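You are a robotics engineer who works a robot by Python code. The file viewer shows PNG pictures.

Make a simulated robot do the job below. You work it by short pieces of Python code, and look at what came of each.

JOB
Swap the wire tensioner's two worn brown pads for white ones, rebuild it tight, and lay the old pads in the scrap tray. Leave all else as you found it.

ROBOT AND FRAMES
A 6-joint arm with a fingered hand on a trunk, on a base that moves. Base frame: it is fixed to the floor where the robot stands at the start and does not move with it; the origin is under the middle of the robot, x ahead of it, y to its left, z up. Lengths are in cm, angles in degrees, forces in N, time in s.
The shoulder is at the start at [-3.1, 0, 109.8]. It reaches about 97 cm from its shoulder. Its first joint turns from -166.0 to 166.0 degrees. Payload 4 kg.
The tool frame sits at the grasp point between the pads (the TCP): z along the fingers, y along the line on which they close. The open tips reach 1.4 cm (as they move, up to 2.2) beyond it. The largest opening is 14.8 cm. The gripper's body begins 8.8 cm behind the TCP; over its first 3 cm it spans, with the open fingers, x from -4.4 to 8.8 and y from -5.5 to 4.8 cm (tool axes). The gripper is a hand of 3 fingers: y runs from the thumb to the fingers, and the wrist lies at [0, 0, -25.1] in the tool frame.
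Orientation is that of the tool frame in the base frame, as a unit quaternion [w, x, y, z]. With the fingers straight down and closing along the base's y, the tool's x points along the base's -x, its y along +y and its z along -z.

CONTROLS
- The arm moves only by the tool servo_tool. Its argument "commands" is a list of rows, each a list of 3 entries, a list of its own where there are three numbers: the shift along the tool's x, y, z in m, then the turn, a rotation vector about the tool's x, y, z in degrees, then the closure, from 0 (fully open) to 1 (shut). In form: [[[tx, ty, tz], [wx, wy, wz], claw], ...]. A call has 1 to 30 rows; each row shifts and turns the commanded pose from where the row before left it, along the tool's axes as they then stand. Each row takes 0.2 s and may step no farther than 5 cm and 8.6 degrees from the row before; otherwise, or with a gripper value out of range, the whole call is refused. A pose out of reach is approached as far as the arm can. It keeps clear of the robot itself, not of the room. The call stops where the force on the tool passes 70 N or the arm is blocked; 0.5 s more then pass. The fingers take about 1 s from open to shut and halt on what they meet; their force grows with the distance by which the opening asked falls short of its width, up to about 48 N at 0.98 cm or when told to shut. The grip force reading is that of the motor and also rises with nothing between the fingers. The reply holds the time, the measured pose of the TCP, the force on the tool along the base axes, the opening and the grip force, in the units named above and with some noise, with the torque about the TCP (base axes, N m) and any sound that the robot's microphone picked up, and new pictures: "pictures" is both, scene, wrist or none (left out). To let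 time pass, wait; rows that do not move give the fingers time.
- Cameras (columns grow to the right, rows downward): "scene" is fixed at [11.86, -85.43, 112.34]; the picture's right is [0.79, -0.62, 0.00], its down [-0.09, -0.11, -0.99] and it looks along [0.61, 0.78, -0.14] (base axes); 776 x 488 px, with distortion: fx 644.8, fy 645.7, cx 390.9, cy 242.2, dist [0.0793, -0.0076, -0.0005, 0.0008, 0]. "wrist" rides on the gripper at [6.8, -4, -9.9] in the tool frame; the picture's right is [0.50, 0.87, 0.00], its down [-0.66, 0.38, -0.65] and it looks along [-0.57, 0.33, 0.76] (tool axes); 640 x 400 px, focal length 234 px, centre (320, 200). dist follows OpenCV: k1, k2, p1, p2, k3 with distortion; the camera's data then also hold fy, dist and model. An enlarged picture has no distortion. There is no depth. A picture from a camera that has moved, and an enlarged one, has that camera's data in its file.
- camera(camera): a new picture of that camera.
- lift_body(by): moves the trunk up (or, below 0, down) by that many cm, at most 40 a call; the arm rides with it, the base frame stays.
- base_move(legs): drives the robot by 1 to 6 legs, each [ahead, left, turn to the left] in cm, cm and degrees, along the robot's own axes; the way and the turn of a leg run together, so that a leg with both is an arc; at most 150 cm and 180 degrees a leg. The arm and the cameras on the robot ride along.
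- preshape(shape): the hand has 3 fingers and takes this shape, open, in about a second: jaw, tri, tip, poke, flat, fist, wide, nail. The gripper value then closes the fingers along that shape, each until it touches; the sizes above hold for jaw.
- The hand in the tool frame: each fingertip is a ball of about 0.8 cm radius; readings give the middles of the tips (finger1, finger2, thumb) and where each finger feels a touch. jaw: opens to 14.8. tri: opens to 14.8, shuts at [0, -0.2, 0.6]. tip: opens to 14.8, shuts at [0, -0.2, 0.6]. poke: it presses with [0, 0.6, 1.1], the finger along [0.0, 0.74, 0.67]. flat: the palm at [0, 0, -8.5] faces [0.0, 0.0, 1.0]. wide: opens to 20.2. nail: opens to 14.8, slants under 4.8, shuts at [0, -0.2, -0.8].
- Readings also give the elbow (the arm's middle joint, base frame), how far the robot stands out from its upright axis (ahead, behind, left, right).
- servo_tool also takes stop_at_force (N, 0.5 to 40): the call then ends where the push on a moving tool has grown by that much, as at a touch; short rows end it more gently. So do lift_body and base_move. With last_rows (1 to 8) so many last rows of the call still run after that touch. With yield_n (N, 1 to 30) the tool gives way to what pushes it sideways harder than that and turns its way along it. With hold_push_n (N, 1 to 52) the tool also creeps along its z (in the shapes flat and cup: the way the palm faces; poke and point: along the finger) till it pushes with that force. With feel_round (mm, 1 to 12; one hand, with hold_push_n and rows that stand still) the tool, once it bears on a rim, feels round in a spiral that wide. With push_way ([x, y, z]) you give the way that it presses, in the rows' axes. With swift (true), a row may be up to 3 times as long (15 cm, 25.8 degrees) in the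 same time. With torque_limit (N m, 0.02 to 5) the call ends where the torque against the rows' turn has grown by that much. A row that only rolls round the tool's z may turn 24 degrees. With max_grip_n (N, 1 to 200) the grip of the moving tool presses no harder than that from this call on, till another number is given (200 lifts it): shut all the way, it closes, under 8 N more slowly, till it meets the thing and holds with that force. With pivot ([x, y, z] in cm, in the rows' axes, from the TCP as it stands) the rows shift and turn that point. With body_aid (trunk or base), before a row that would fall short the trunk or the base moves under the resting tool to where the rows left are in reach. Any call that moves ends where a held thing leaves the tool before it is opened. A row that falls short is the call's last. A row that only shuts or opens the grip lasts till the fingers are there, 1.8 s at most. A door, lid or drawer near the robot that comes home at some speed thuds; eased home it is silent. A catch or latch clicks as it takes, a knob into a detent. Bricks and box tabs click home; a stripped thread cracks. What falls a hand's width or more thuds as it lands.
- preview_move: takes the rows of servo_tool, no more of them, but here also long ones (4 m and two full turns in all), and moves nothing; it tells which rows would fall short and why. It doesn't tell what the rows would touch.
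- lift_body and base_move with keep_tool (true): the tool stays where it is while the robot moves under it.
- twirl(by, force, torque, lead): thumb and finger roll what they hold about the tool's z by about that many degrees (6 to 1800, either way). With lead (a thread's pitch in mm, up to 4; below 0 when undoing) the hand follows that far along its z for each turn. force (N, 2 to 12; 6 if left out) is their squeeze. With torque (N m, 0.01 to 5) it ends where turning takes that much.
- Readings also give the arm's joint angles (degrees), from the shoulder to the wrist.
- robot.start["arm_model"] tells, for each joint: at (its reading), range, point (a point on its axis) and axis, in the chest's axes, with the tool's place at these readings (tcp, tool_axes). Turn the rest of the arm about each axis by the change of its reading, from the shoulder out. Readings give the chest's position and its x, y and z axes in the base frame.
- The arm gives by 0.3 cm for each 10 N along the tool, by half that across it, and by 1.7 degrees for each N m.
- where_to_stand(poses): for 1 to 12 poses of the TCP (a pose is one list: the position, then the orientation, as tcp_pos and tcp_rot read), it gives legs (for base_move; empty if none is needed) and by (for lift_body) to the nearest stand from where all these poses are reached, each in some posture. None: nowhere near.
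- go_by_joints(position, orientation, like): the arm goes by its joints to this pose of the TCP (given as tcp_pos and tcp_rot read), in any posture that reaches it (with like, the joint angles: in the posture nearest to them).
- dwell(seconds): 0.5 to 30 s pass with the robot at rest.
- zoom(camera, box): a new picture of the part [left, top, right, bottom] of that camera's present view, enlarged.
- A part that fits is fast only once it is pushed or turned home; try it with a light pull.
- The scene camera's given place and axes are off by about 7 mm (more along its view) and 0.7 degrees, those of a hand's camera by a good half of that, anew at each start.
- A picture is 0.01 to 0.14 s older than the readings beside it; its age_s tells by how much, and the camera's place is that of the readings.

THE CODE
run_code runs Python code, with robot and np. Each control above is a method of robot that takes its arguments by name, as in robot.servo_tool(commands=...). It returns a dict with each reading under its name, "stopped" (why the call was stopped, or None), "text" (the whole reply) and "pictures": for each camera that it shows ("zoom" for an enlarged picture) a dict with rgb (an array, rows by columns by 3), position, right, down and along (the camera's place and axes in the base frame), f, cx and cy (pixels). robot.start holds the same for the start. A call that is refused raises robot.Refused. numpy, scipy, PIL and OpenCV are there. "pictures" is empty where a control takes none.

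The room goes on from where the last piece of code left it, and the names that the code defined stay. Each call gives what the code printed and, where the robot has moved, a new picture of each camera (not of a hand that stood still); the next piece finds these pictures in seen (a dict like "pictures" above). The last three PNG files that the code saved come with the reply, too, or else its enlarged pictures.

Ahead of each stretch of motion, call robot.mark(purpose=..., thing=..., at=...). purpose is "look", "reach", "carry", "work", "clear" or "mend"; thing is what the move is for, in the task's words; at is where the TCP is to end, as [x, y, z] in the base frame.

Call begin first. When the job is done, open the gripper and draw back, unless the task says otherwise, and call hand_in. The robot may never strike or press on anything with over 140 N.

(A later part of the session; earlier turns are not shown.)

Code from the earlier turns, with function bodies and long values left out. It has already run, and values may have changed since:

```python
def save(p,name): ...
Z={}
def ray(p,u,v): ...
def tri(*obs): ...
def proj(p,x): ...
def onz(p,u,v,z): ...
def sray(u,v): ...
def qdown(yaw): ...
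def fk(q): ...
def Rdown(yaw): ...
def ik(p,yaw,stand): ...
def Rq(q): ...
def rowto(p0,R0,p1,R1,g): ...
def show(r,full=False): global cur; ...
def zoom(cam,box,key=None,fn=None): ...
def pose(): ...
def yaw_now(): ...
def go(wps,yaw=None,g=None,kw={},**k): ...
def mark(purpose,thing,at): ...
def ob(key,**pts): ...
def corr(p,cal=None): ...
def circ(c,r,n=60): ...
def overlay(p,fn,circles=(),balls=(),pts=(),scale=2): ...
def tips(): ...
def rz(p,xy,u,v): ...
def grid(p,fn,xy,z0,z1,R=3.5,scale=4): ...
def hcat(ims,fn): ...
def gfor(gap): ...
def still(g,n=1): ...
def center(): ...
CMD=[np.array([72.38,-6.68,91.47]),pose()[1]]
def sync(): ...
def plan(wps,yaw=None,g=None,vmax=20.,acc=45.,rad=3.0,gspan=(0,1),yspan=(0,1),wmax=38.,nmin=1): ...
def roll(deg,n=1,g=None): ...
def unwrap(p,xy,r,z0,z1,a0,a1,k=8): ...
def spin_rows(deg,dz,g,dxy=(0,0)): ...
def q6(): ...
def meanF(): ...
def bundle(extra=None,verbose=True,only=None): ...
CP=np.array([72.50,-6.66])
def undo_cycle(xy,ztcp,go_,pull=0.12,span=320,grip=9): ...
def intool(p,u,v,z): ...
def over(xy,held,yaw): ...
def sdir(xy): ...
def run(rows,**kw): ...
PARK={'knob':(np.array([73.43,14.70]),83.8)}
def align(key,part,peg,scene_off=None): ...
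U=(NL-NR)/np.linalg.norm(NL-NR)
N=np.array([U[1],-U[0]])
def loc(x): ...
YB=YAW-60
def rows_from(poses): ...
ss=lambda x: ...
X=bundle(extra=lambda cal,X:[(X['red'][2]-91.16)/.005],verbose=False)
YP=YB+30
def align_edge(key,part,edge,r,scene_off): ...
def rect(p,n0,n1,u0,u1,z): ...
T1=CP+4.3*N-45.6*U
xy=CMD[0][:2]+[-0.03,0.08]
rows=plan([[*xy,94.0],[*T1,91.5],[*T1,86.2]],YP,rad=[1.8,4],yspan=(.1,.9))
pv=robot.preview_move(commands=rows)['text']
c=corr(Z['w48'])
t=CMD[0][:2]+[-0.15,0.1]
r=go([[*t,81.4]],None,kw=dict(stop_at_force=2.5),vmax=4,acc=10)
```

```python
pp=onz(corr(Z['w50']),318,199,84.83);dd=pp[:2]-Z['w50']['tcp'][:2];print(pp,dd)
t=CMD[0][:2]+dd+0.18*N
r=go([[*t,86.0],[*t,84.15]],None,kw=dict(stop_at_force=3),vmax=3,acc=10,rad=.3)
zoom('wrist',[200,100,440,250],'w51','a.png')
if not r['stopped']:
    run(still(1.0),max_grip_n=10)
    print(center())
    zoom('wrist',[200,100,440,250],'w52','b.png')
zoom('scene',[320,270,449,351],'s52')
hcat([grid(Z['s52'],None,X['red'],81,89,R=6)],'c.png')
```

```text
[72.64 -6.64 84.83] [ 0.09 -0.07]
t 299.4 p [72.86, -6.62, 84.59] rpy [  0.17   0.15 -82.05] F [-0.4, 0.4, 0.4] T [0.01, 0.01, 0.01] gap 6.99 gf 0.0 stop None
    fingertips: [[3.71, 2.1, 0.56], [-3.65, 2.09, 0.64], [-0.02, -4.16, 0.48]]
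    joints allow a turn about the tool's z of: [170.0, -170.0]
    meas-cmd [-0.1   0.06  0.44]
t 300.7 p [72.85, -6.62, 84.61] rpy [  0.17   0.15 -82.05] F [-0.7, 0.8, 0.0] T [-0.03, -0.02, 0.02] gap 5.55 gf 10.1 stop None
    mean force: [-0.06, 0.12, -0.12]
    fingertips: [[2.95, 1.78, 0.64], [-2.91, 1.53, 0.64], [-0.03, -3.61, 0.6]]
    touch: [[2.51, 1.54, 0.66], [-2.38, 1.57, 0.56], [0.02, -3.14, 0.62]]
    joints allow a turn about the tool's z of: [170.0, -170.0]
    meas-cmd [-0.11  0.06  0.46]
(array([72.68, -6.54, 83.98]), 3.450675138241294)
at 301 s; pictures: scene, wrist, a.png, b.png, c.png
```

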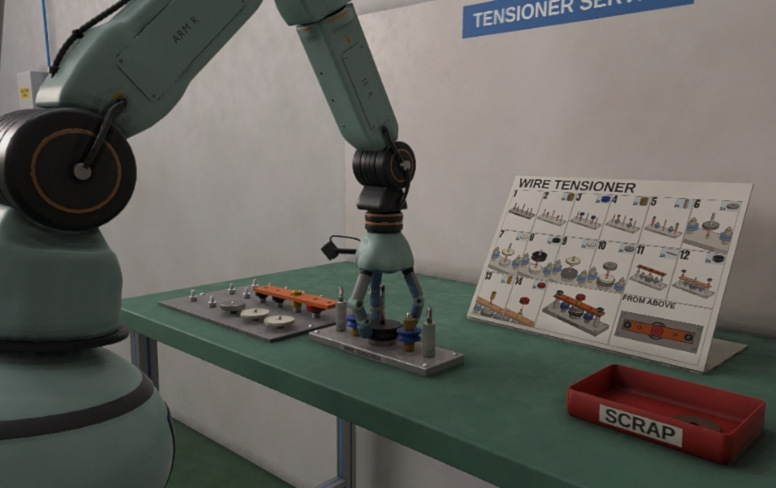

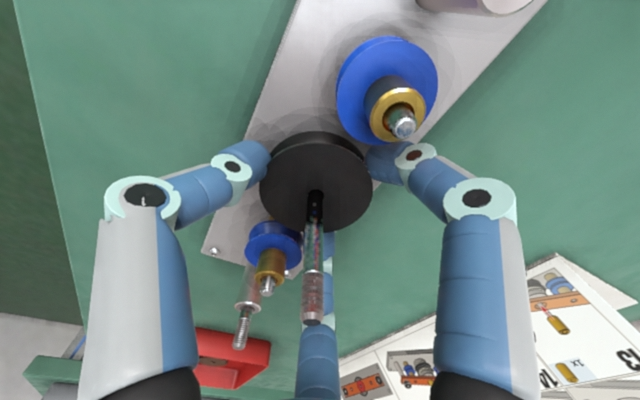

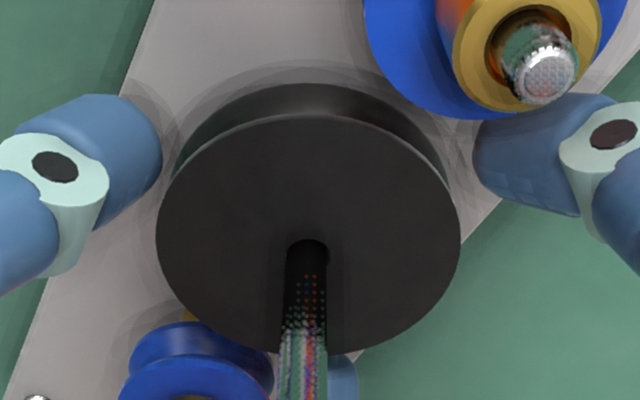

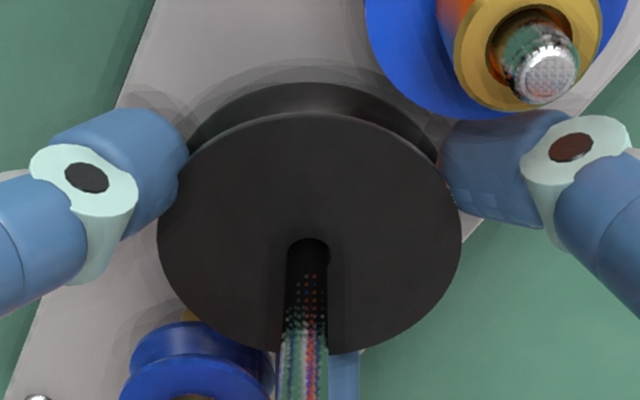

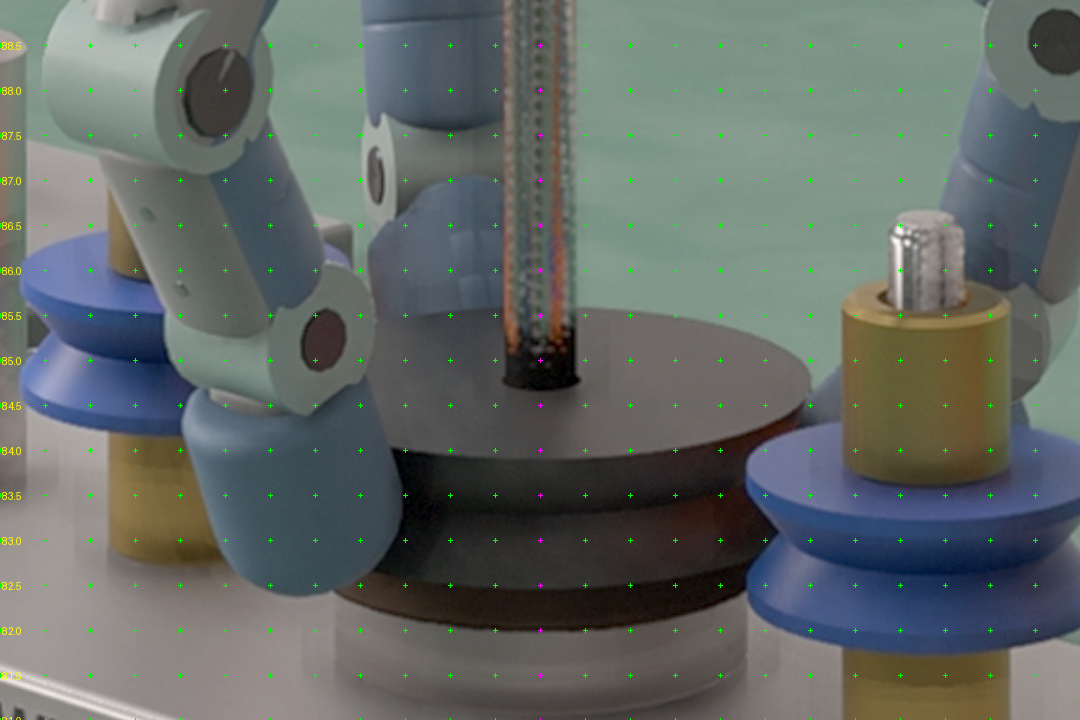

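```python
CMD[0]=CMD[0]+[-0.1,0.04,0.35]
held=intool(Z['w52'],309,257,84.83);print(held)
xy=CMD[0][:2].copy()
t=over(X['p4'],held,YP)
mark('carry','black wheel',[*t,83.6])
go([[*xy,92.6]],None,vmax=7,acc=18)
if cur['finger_gap']>5:
    go([[*xy,94.0],[*t,93.6],[*t,87.3]],YP,rad=[1.2,5],vmax=18,yspan=(.1,.9))
    zoom('wrist',[220,95,420,220],'w53','a.png')
    zoom('scene',[150,240,279,321],'s53')
    hcat([grid(Z['s53'],None,X['p4'],80.5,89,R=4)],'c.png')
```

```text
[-0.01 -0.28 -0.22]
t 302.6 p [72.92, -6.53, 92.33] rpy [  0.17   0.15 -82.05] F [0.3, 0.2, -0.4] T [0.01, -0.02, 0.02] gap 5.49 gf 9.9 stop None
    fingertips: [[3.04, 1.7, 0.57], [-2.91, 1.53, 0.64], [-0.03, -3.61, 0.6]]
    touch: [[2.53, 1.49, 0.58], [-2.37, 1.5, 0.56], [0.02, -3.06, 0.58]]
    joints allow a turn about the tool's z of: [170.0, -170.0]
    meas-cmd [ 0.06  0.11 -0.27]
t 306.1 p [61.93, 34.23, 87.31] rpy [  0.26  -0.   -51.95] F [-0.2, 0.3, -0.9] T [-0.01, -0.01, 0.02] gap 5.43 gf 9.5 stop None
    fingertips: [[2.95, 1.97, 0.68], [-2.91, 1.65, 0.62], [-0.1, -3.57, 0.54]]
    touch: [[2.36, 1.7, 0.54], [-2.38, 1.49, 0.58], [-0.02, -2.99, 0.43]]
    joints allow a turn about the tool's z of: [150.0, -190.0]
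    meas-cmd [0.21 0.01 0.01]
at 306 s; pictures: scene, wrist, a.png, c.png
```

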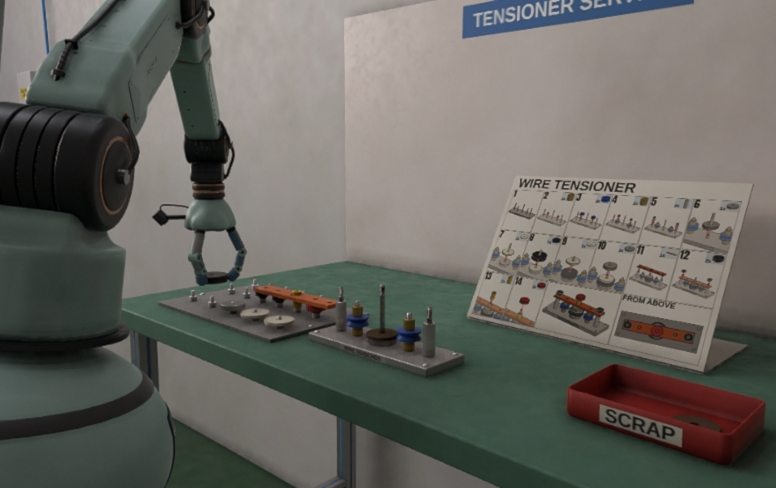

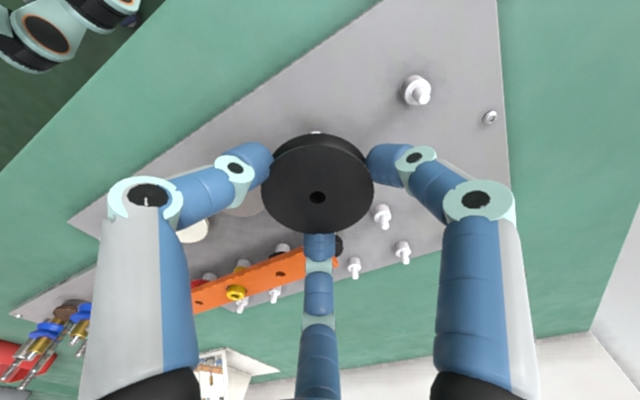

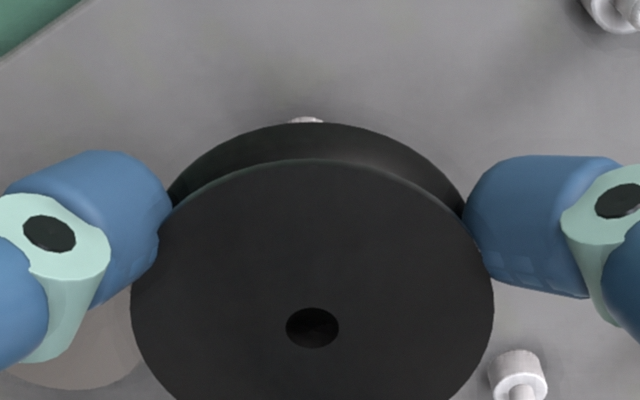

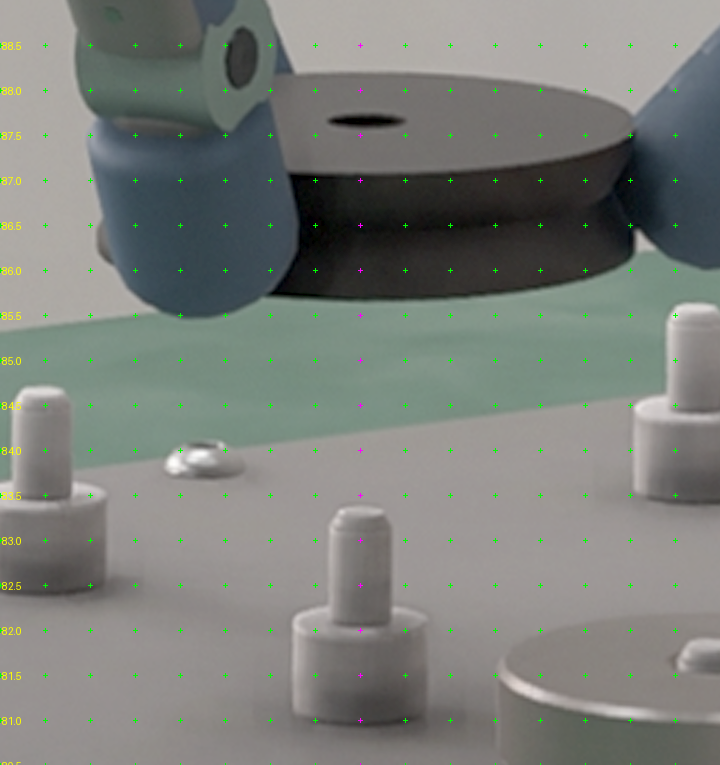

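```python
d=align_edge('w53',(312,328,87.66),(306,117,81.15),0.75,0.07)
t=CMD[0][:2]-d
r=go([[*t,85.6],[*t,82.9]],None,kw=dict(stop_at_force=3),vmax=4,rad=.6)
zoom('scene',[150,255,279,336],'s54')
hcat([grid(Z['s54'],None,X['p4'],80.5,87,R=4)],'b.png')
```

```text
part [61.61 34.14] peg [61.54 33.9 ] offset [0.07 0.24] scene-right -0.03
fused [0.15 0.2 ]
t 308.6 p [61.65, 33.99, 83.18] rpy [  0.31   0.15 -51.95] F [-0.3, 0.0, 1.4] T [0.0, 0.0, -0.02] gap 5.47 gf 9.6 stop stopped in row 6: the force on the tool changed by as much as was asked; the commanded pose now lies on the row's line, as far along as the tool got
    fingertips: [[3.0, 1.92, 0.58], [-2.94, 1.81, 0.68], [-0.1, -3.57, 0.54]]
    touch: [[2.5, 1.64, 0.56], [-2.37, 1.59, 0.64], [-0.05, -2.94, 0.44]]
    joints allow a turn about the tool's z of: [150.0, -190.0]
    stopped in row 6: the force on the tool changed by as much as was asked; the commanded pose now lies on the row's line, as far along as the tool got
    meas-cmd [ 0.08 -0.03  0.  ]
at 309 s; pictures: scene, wrist, b.png
```

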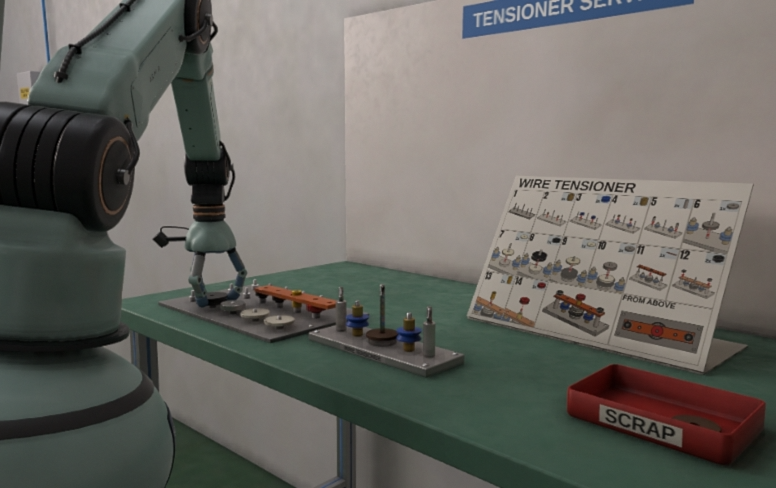

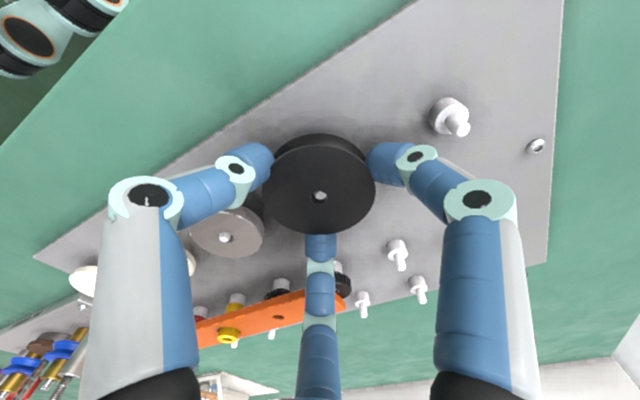

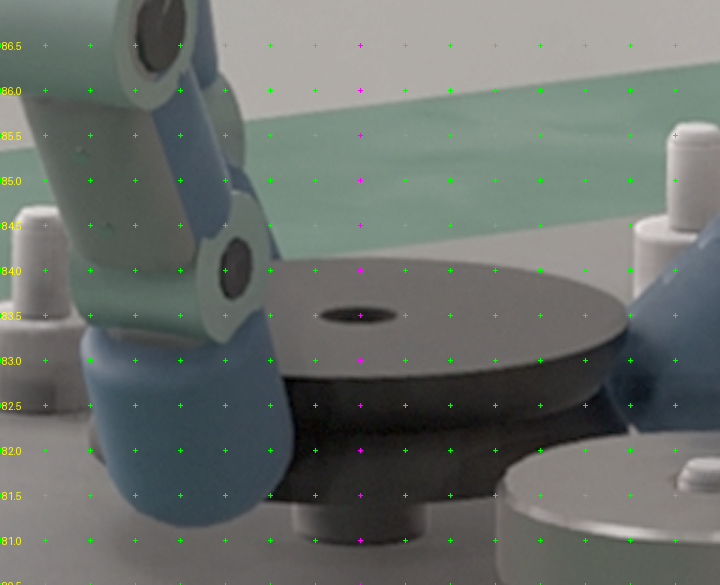

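```python
PARK['wheel']=(np.array([61.52,33.95]),83.15)
zoom('scene',[320,280,449,361],'s55')
hcat([grid(Z['s55'],None,X['red'],80.5,87,R=5)],'c.png')
```

```text
at 309 s; pictures: c.png
```

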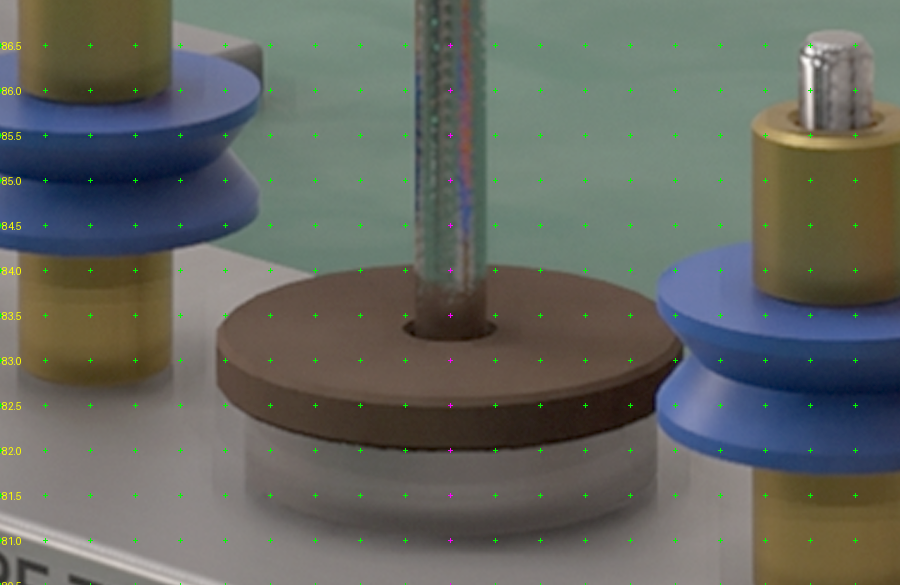

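```python
t=CMD[0][:2].copy()
mark('clear','black wheel',[*t,88])
run(still(gfor(6.6)))
ST=CP+0.15*N
mark('reach','lower brown pad',[*ST,83.3])
go([[*t,93.6],[*ST,94.2],[*ST,86.6]],YB,gfor(5.7),rad=[5,3],gspan=(.3,.7),yspan=(.1,.8))
zoom('wrist',[200,100,440,250],'w56','a.png')
```

```text
t 309.5 p [61.64, 33.98, 83.17] rpy [  0.36   0.05 -51.95] F [-0.2, -0.8, 0.2] T [-0.04, 0.01, 0.03] gap 6.73 gf 0.2 stop None
    mean force: [0.12, 0.18, 0.25]
    fingertips: [[3.59, 2.1, 0.59], [-3.53, 2.16, 0.55], [-0.07, -4.15, 0.45]]
    joints allow a turn about the tool's z of: [150.0, -190.0]
    meas-cmd [ 0.07 -0.04 -0.01]
t 313.3 p [72.52, -6.45, 86.48] rpy [  0.09   0.08 -81.89] F [0.4, 0.4, 0.2] T [0.02, 0.0, 0.02] gap 5.78 gf 0.0 stop None
    fingertips: [[3.19, 1.75, 0.54], [-3.23, 1.85, 0.57], [-0.03, -3.7, 0.59]]
    joints allow a turn about the tool's z of: [170.0, -170.0]
    meas-cmd [-0.13  0.19 -0.12]
at 313 s; pictures: scene, wrist, a.png
```

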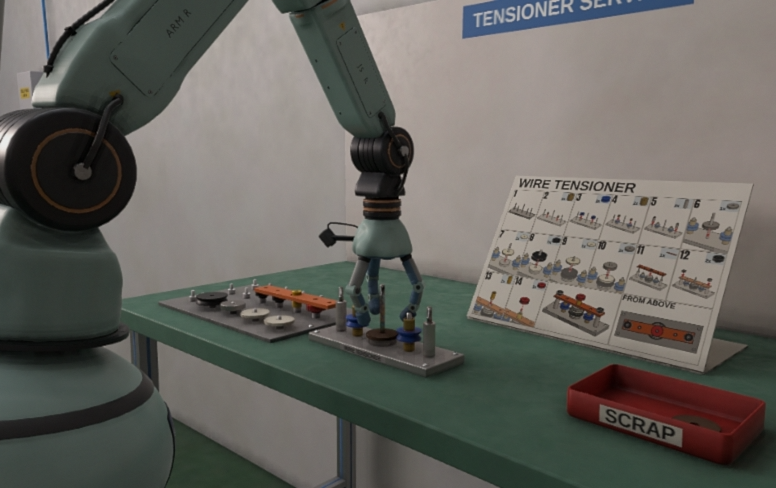

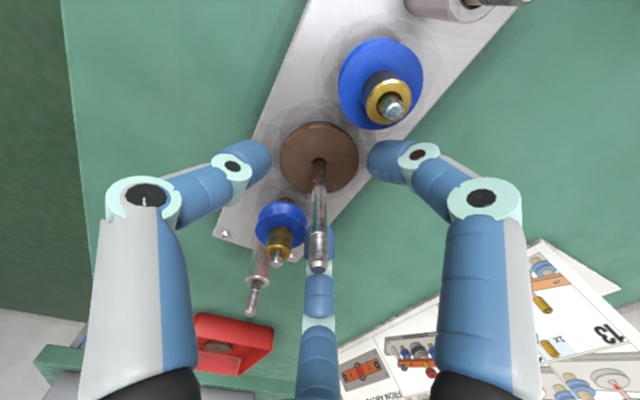

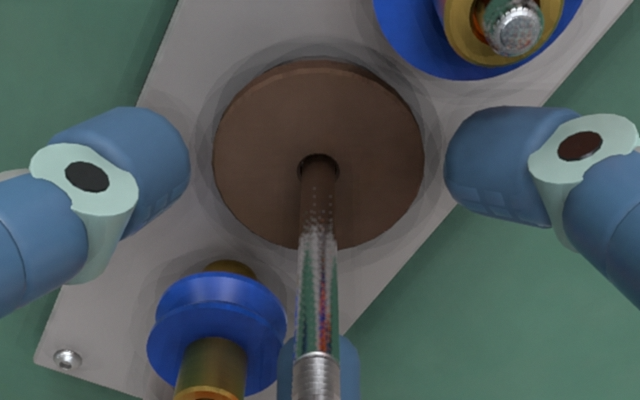

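```python
pp=onz(corr(Z['w56']),319,171,83.33);dd=pp[:2]-Z['w56']['tcp'][:2];print(pp,dd)
t=CMD[0][:2]+dd+0.15*N
r=go([[*t,85.8],[*t,83.3]],None,kw=dict(stop_at_force=3),vmax=3,acc=10,rad=.3)
if not r['stopped']:
    run(still(1.0)+still(1.0),max_grip_n=10)
    print(center())
zoom('wrist',[200,100,440,250],'w57','b.png')
zoom('scene',[320,275,449,356],'s57')
hcat([grid(Z['s57'],None,X['red'],80.5,89,R=6)],'c.png')
```

```text
[72.52 -6.67 83.33] [ 0.   -0.22]
t 315.3 p [72.74, -6.8, 83.59] rpy [  0.08  -0.09 -81.97] F [-0.2, 0.5, -0.6] T [0.0, -0.01, 0.01] gap 5.78 gf 0.0 stop None
    fingertips: [[3.19, 1.75, 0.54], [-3.23, 1.85, 0.57], [-0.03, -3.7, 0.59]]
    joints allow a turn about the tool's z of: [170.0, -170.0]
    meas-cmd [-0.06  0.04  0.29]
t 316.4 p [72.73, -6.81, 83.6] rpy [  0.08  -0.09 -81.97] F [0.4, 1.3, 0.1] T [0.03, -0.01, -0.01] gap 4.85 gf 9.5 stop None
    mean force: [0.07, 0.22, -0.07]
    fingertips: [[2.99, 1.76, 0.61], [-2.42, 1.4, 0.61], [-0.05, -3.32, 0.6]]
    touch: [[2.49, 1.3, 0.57], [-1.78, 1.24, 0.58], [-0.07, -2.63, 0.57]]
    joints allow a turn about the tool's z of: [170.0, -170.0]
    meas-cmd [-0.07  0.03  0.3 ]
(array([72.54, -6.43, 82.99]), 3.2122618734155104)
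at 316 s; pictures: scene, wrist, b.png, c.png
```

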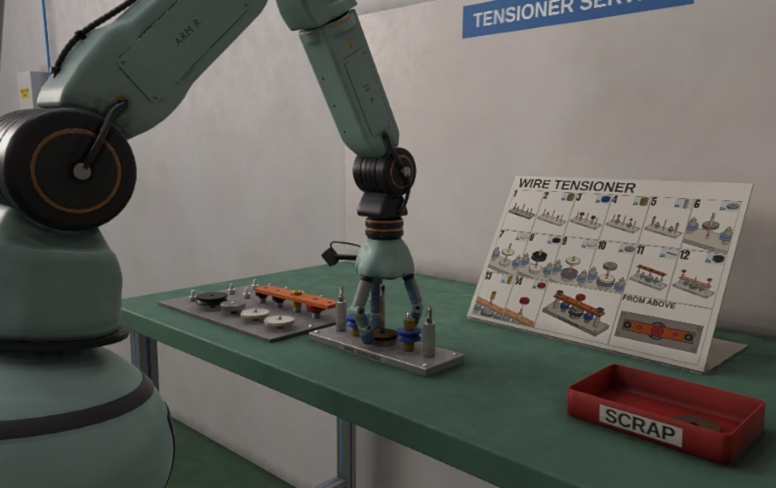

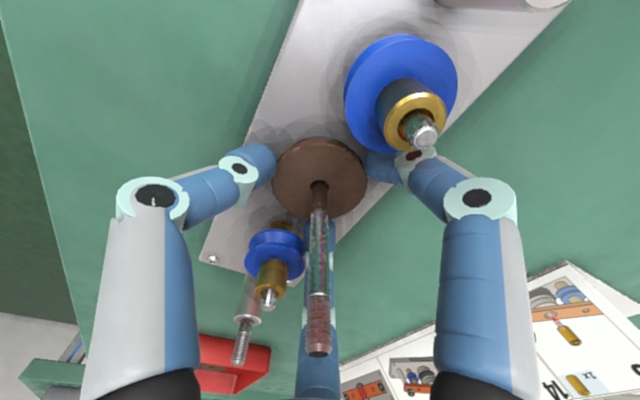

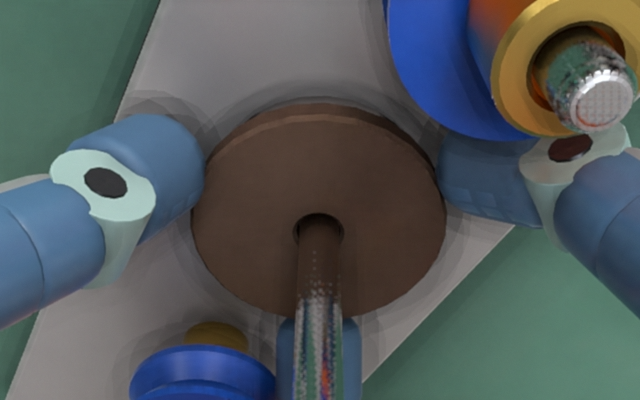

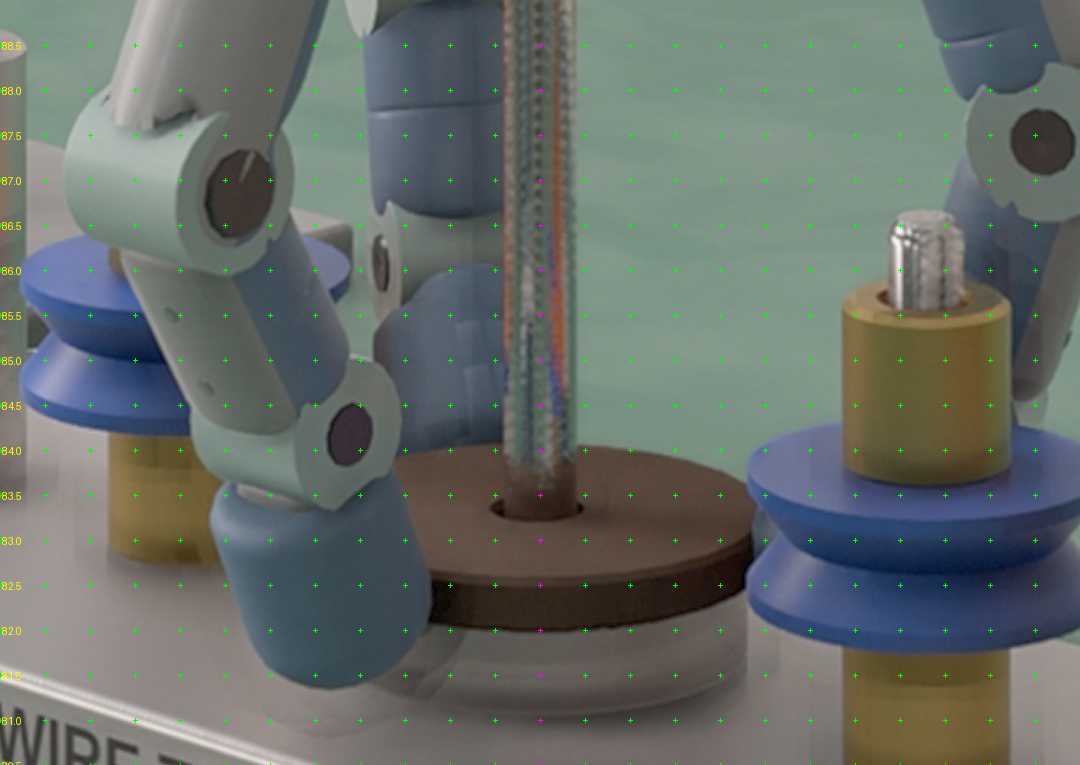

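```python
xy=CMD[0][:2].copy()
T2=CP+4.15*N-39.3*U
mark('carry','lower brown pad',[*T2,81.9])
r=go([[*xy,90.3]],None,vmax=6,acc=12)
zoom('scene',[320,255,449,336],'s58')
hcat([grid(Z['s58'],None,X['red'],82,93,R=6)],'c.png')
```

```text
t 318.5 p [72.8, -6.68, 90.44] rpy [  0.16  -0.01 -81.89] F [-0.4, -0.1, 0.2] T [-0.01, 0.01, -0.03] gap 4.79 gf 10.1 stop None
    fingertips: [[2.89, 1.65, 0.64], [-2.35, 1.32, 0.53], [0.06, -3.21, 0.54]]
    touch: [[2.46, 1.28, 0.51], [-1.74, 1.04, 0.56], [-0.01, -2.65, 0.47]]
    joints allow a turn about the tool's z of: [170.0, -170.0]
    meas-cmd [0.   0.16 0.14]
at 318 s; pictures: scene, wrist, c.png
```

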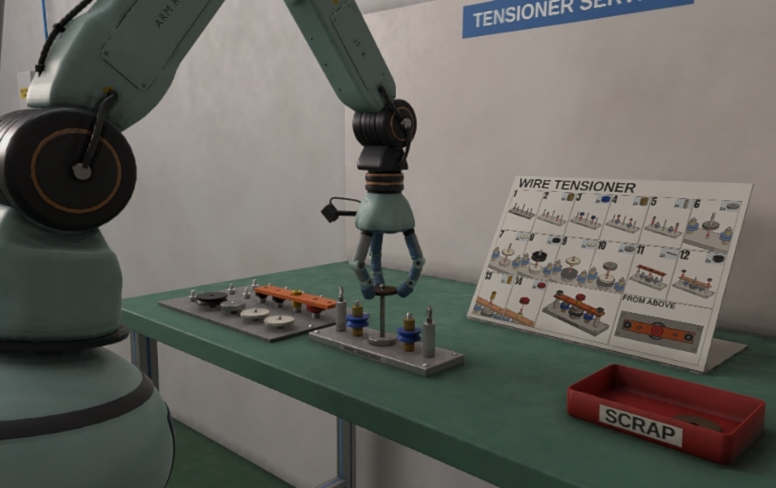

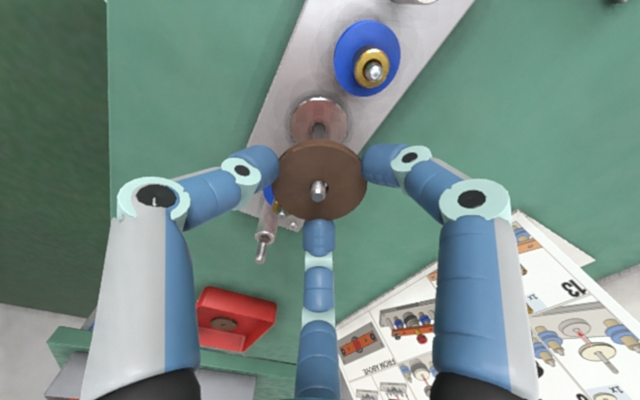

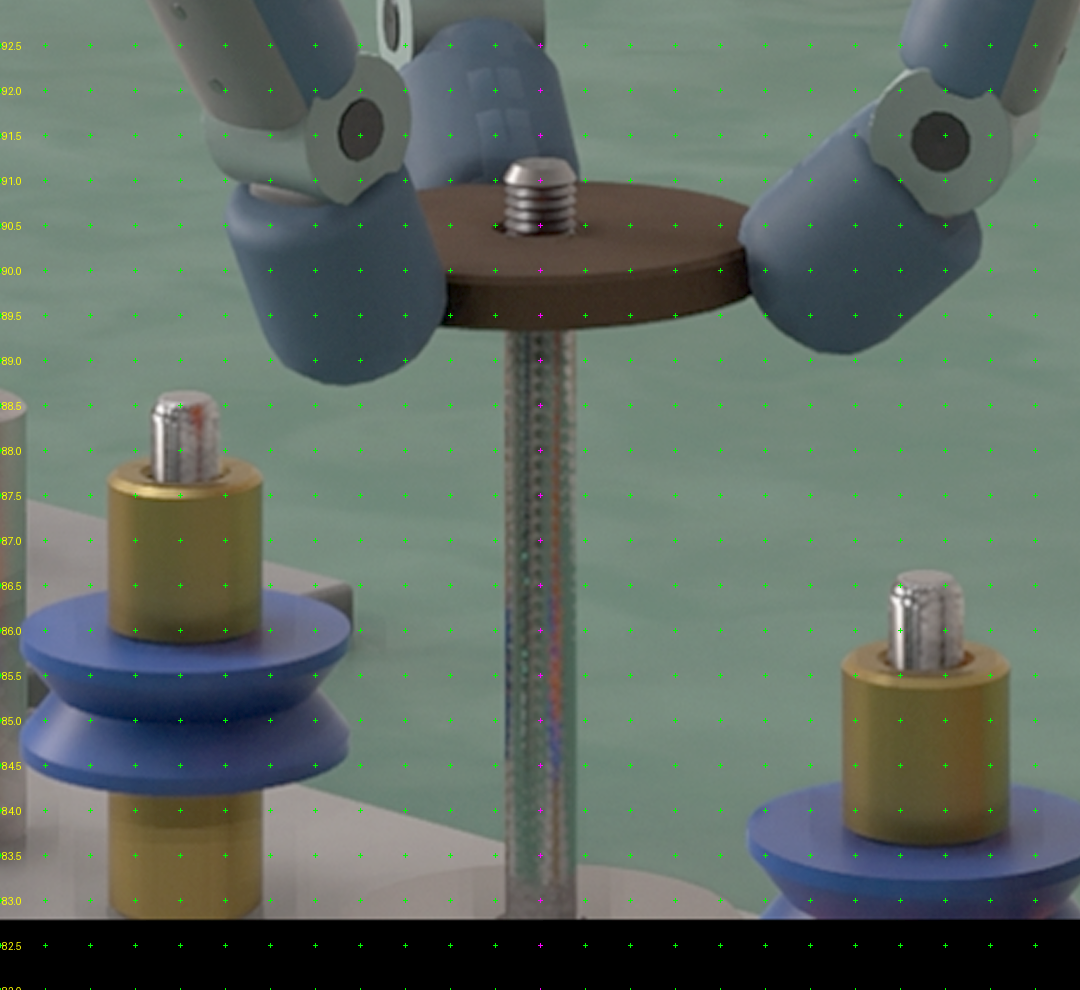

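```python
T2=CP+4.35*N-39.75*U
go([[*xy,94.0],[*T2,91.5],[*T2,86.2]],YP,rad=[1.8,4],yspan=(.1,.9))
zoom('wrist',[160,0,640,300],'w59','a.png')
print(loc(cur['tcp_pos']))
```

```text
t 321.8 p [82.29, -45.29, 86.39] rpy [  0.1    0.05 -51.8 ] F [-0.9, 0.0, -0.7] T [-0.02, 0.0, -0.01] gap 4.78 gf 10.0 stop None
    fingertips: [[2.8, 1.54, 0.62], [-2.35, 1.32, 0.53], [0.06, -3.21, 0.54]]
    touch: [[2.61, 1.3, 0.53], [-1.82, 1.07, 0.51], [0.02, -2.55, 0.57]]
    joints allow a turn about the tool's z of: [240.0, -100.0]
    meas-cmd [-0.23  0.08  0.19]
[  4.14 -39.64]
at 322 s; pictures: scene, wrist, a.png
```

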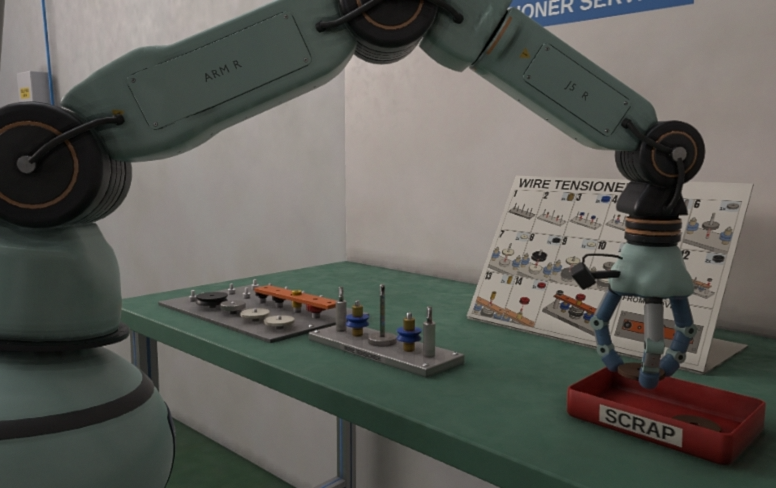

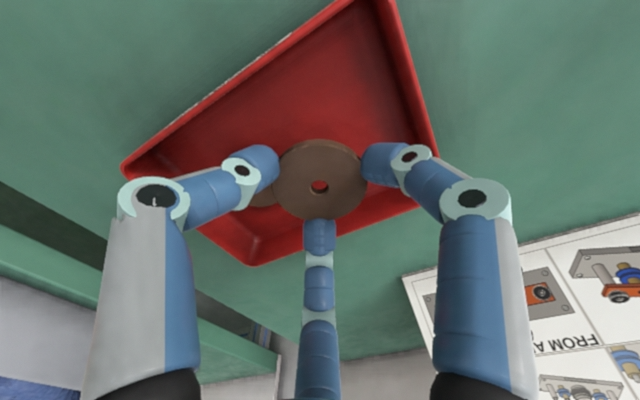

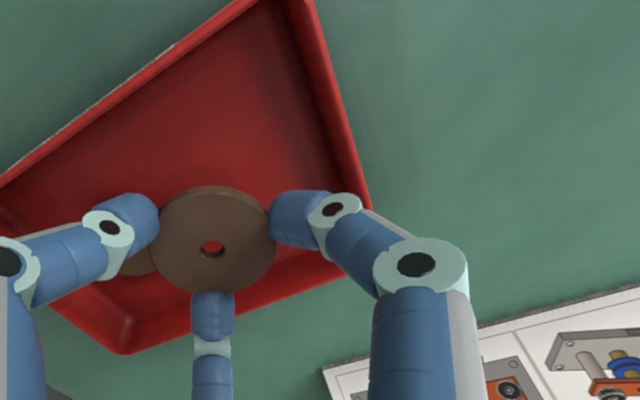

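```python
c=corr(Z['w59']);w=[loc(onz(c,*uv,83.7)) for uv in ((322,60),(360,185))];print(w)
t=CMD[0][:2]+U*min(0,(w[0][1]-6.6)-loc(cur['tcp_pos'])[1])-0.1*N;print(t-CMD[0][:2])
r=go([[*t,85.0],[*t,81.3]],None,kw=dict(stop_at_force=2.5),vmax=4,acc=10,rad=.5)
zoom('wrist',[120,30,520,280],'w60','a.png')
if r['stopped'] and r['tcp_pos'][2]<82.5:
    mark('clear','lower brown pad',[*t,88])
    run(still(gfor(5.7)))
    YW=YB-30
    W1=X['pad1'][:2]
    mark('reach','first white pad',[*W1,82.7])
    go([[*t,92.0],[*(CP-7*N-5*U),95],[*W1,92],[*W1,85.3]],YW,gfor(6.2),rad=[5,10,4],gspan=(.3,.7),yspan=(.15,.9),vmax=23)
    zoom('wrist',[200,100,440,250],'w61','b.png')
    zoom('scene',[215,260,344,341],'s61')
    hcat([grid(Z['s61'],None,X['pad1'],80.5,88,R=6)],'c.png')
```

```text
[array([  0.21, -33.17]), array([  5.5 , -33.16])]
[-0.08 -0.15]
t 324.6 p [82.39, -45.72, 81.71] rpy [  0.1    0.05 -51.95] F [0.2, 0.2, 1.0] T [0.01, 0.03, 0.0] gap 4.81 gf 10.2 stop stopped in row 9: the force on the tool changed by as much as was asked; the commanded pose now lies on the row's line, as far along as the tool got
    fingertips: [[2.83, 1.56, 0.55], [-2.35, 1.32, 0.53], [0.06, -3.21, 0.54]]
    touch: [[2.48, 1.13, 0.51], [-1.87, 1.18, 0.48], [-0.01, -2.69, 0.55]]
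    joints allow a turn about the tool's z of: [240.0, -100.0]
    stopped in row 9: the force on the tool changed by as much as was asked; the commanded pose now lies on the row's line, as far along as the tool got
    meas-cmd [-0.05 -0.2   0.  ]
t 325.6 p [82.38, -45.71, 81.72] rpy [  0.21   0.1  -51.95] F [1.3, 0.2, 1.9] T [-0.04, 0.0, -0.04] gap 5.67 gf 0.1 stop None
    mean force: [-0.12, -0.16, 0.71]
    fingertips: [[3.19, 1.92, 0.55], [-2.68, 1.49, 0.48], [-0.05, -3.68, 0.66]]
    joints allow a turn about the tool's z of: [240.0, -100.0]
    meas-cmd [-0.06 -0.19  0.01]
t 330.0 p [64.77, 12.7, 85.45] rpy [   0.22    0.13 -112.17] F [-0.2, -0.2, -0.4] T [-0.05, -0.01, 0.0] gap 6.04 gf 0.0 stop None
    fingertips: [[3.39, 1.96, 0.56], [-3.3, 1.85, 0.63], [0.05, -3.8, 0.59]]
    joints allow a turn about the tool's z of: [110.0, -230.0]
    meas-cmd [0.16 0.1  0.15]
at 330 s; pictures: scene, wrist, a.png, b.png, c.png
```

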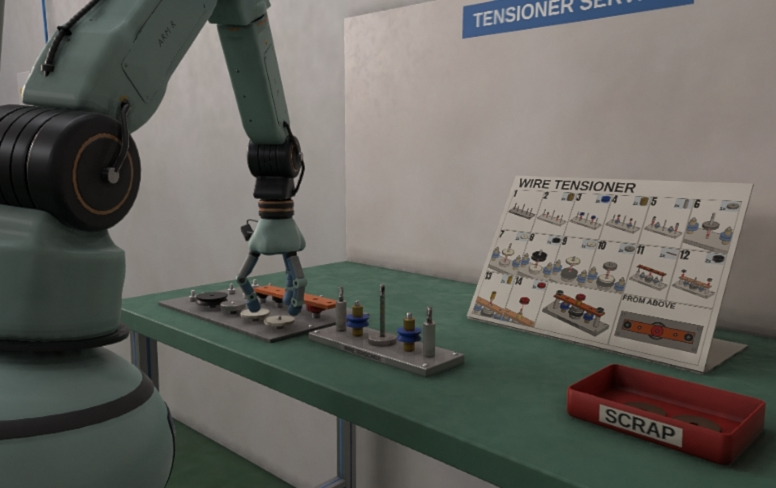

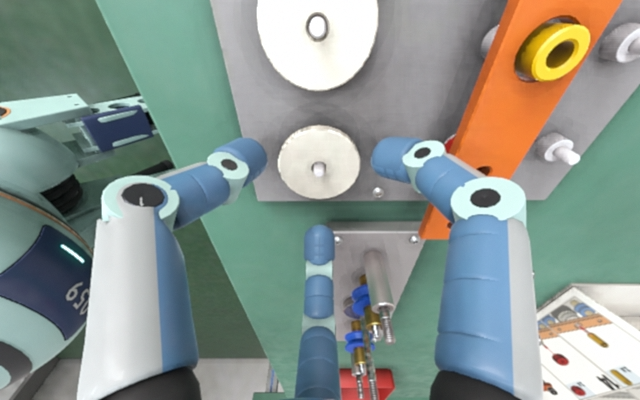

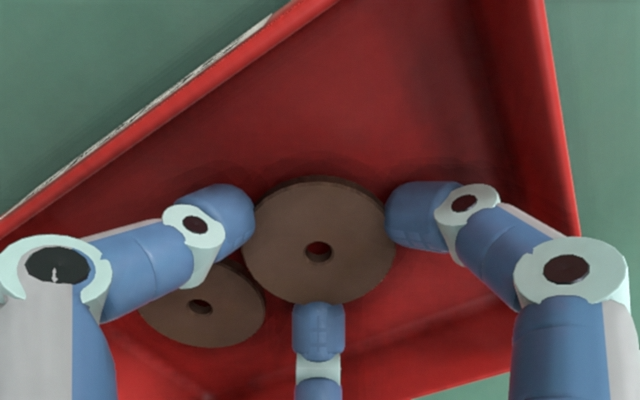

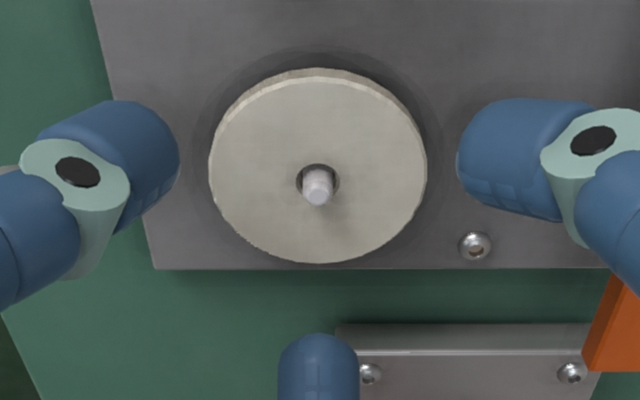

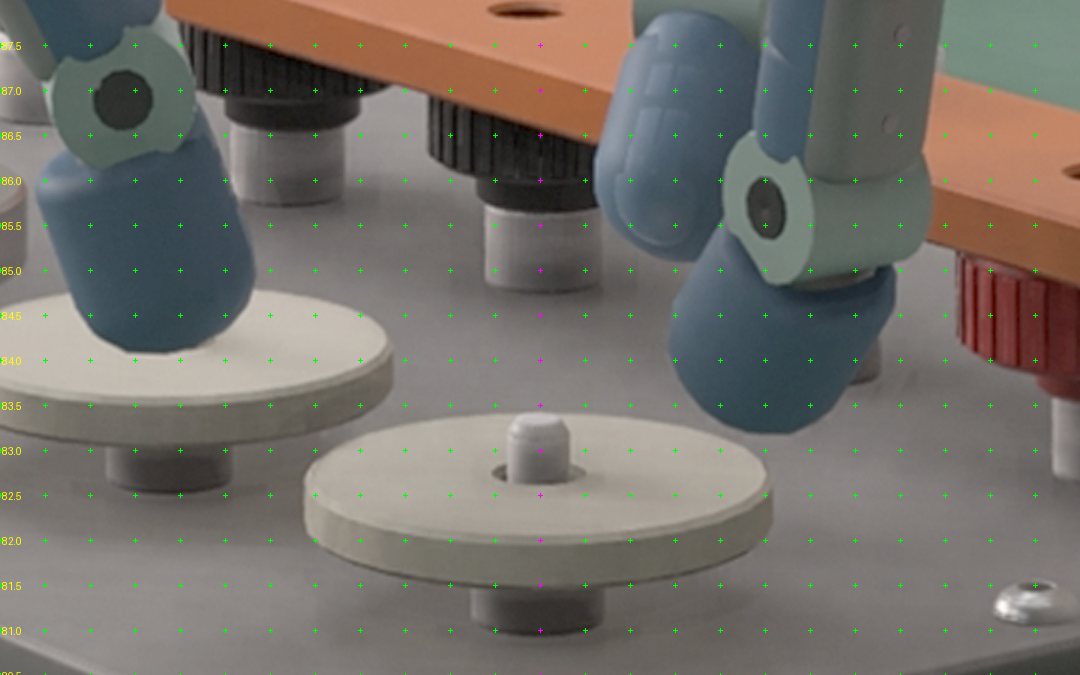

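```python
pp=onz(corr(Z['w61']),318,181,82.75);dd=pp[:2]-Z['w61']['tcp'][:2];print(pp,dd)
t=CMD[0][:2]+dd
r=go([[*t,84.6],[*t,82.55]],None,vmax=5,acc=12,rad=.3)
run(still(1.0)+still(1.0),max_grip_n=10)
print(center())
zoom('wrist',[220,115,420,240],'w62','a.png')
zoom('scene',[215,260,344,341],'s62')
hcat([grid(Z['s62'],None,X['pad1'],80.5,88,R=6)],'c.png')
```

```text
[64.75 12.83 82.75] [-0.02  0.13]
t 331.3 p [64.68, 12.75, 82.75] rpy [   0.22    0.13 -112.17] F [-0.1, 0.6, -0.2] T [0.01, 0.02, -0.02] gap 6.04 gf 0.1 stop None
    fingertips: [[3.39, 1.96, 0.56], [-3.3, 1.85, 0.63], [0.05, -3.8, 0.59]]
    joints allow a turn about the tool's z of: [110.0, -230.0]
    meas-cmd [0.09 0.02 0.2 ]
t 332.6 p [64.66, 12.75, 82.76] rpy [   0.22    0.13 -112.17] F [-0.5, 0.3, 0.7] T [0.0, -0.02, -0.02] gap 4.53 gf 10.0 stop None
    mean force: [0.17, -0.1, -0.16]
    fingertips: [[2.64, 1.51, 0.55], [-2.74, 1.54, 0.58], [0.02, -2.86, 0.57]]
    touch: [[2.18, 1.25, 0.58], [-2.16, 1.34, 0.59], [-0.02, -2.4, 0.54]]
    joints allow a turn about the tool's z of: [110.0, -230.0]
    meas-cmd [0.07 0.02 0.21]
(array([64.79, 12.64, 82.19]), 3.0179008999371915)
at 333 s; pictures: scene, wrist, a.png, c.png
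```

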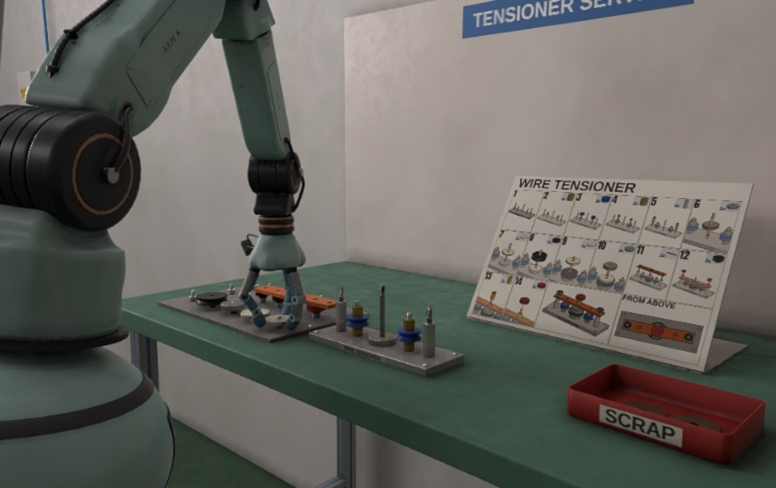

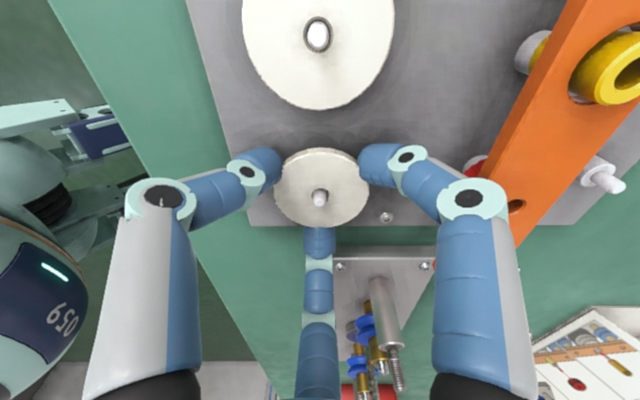

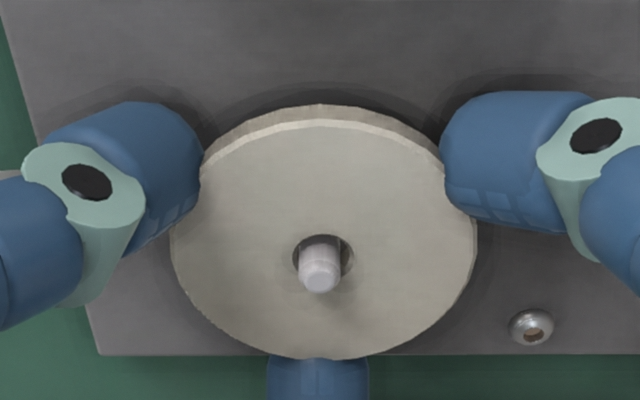

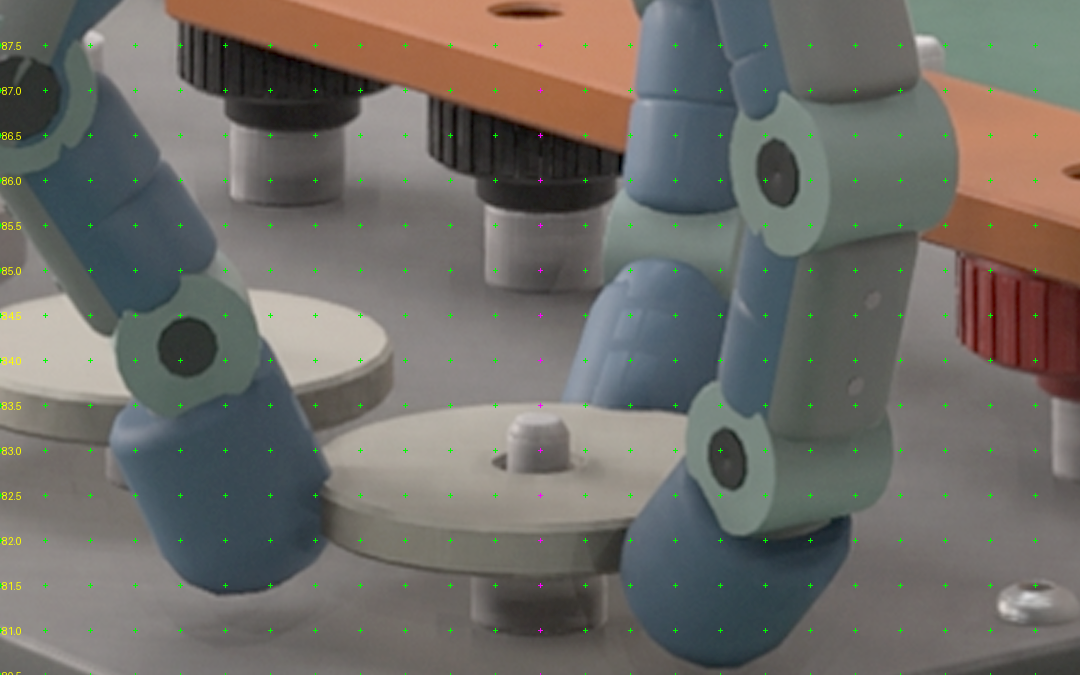

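```python
held=intool(Z['w62'],324,258,82.87);print(held)
xy=CMD[0][:2].copy()
t=over(CP,held,YB)
mark('carry','first white pad',[*t,83.3])
go([[*xy,93.8],[*t,93.8],[*t,92.4]],YB,rad=[4.5,1.2],yspan=(.15,.9),vmax=15,acc=30)
zoom('wrist',[220,95,420,220],'w63','a.png')
zoom('scene',[320,240,449,321],'s63')
hcat([grid(Z['s63'],None,X['red'],88,95,R=4)],'c.png')
```

```text
[-0.02  0.11 -0.11]
t 335.6 p [72.19, -6.78, 92.49] rpy [  0.08  -0.09 -81.89] F [-0.2, 1.0, -0.4] T [0.01, 0.03, 0.0] gap 4.46 gf 9.7 stop None
    fingertips: [[2.68, 1.66, 0.59], [-2.66, 1.67, 0.55], [-0.04, -2.77, 0.59]]
    touch: [[2.16, 1.5, 0.5], [-2.22, 1.43, 0.56], [-0.08, -2.2, 0.64]]
    joints allow a turn about the tool's z of: [170.0, -170.0]
    meas-cmd [-0.2  -0.12  0.09]
at 336 s; pictures: scene, wrist, a.png, c.png
```

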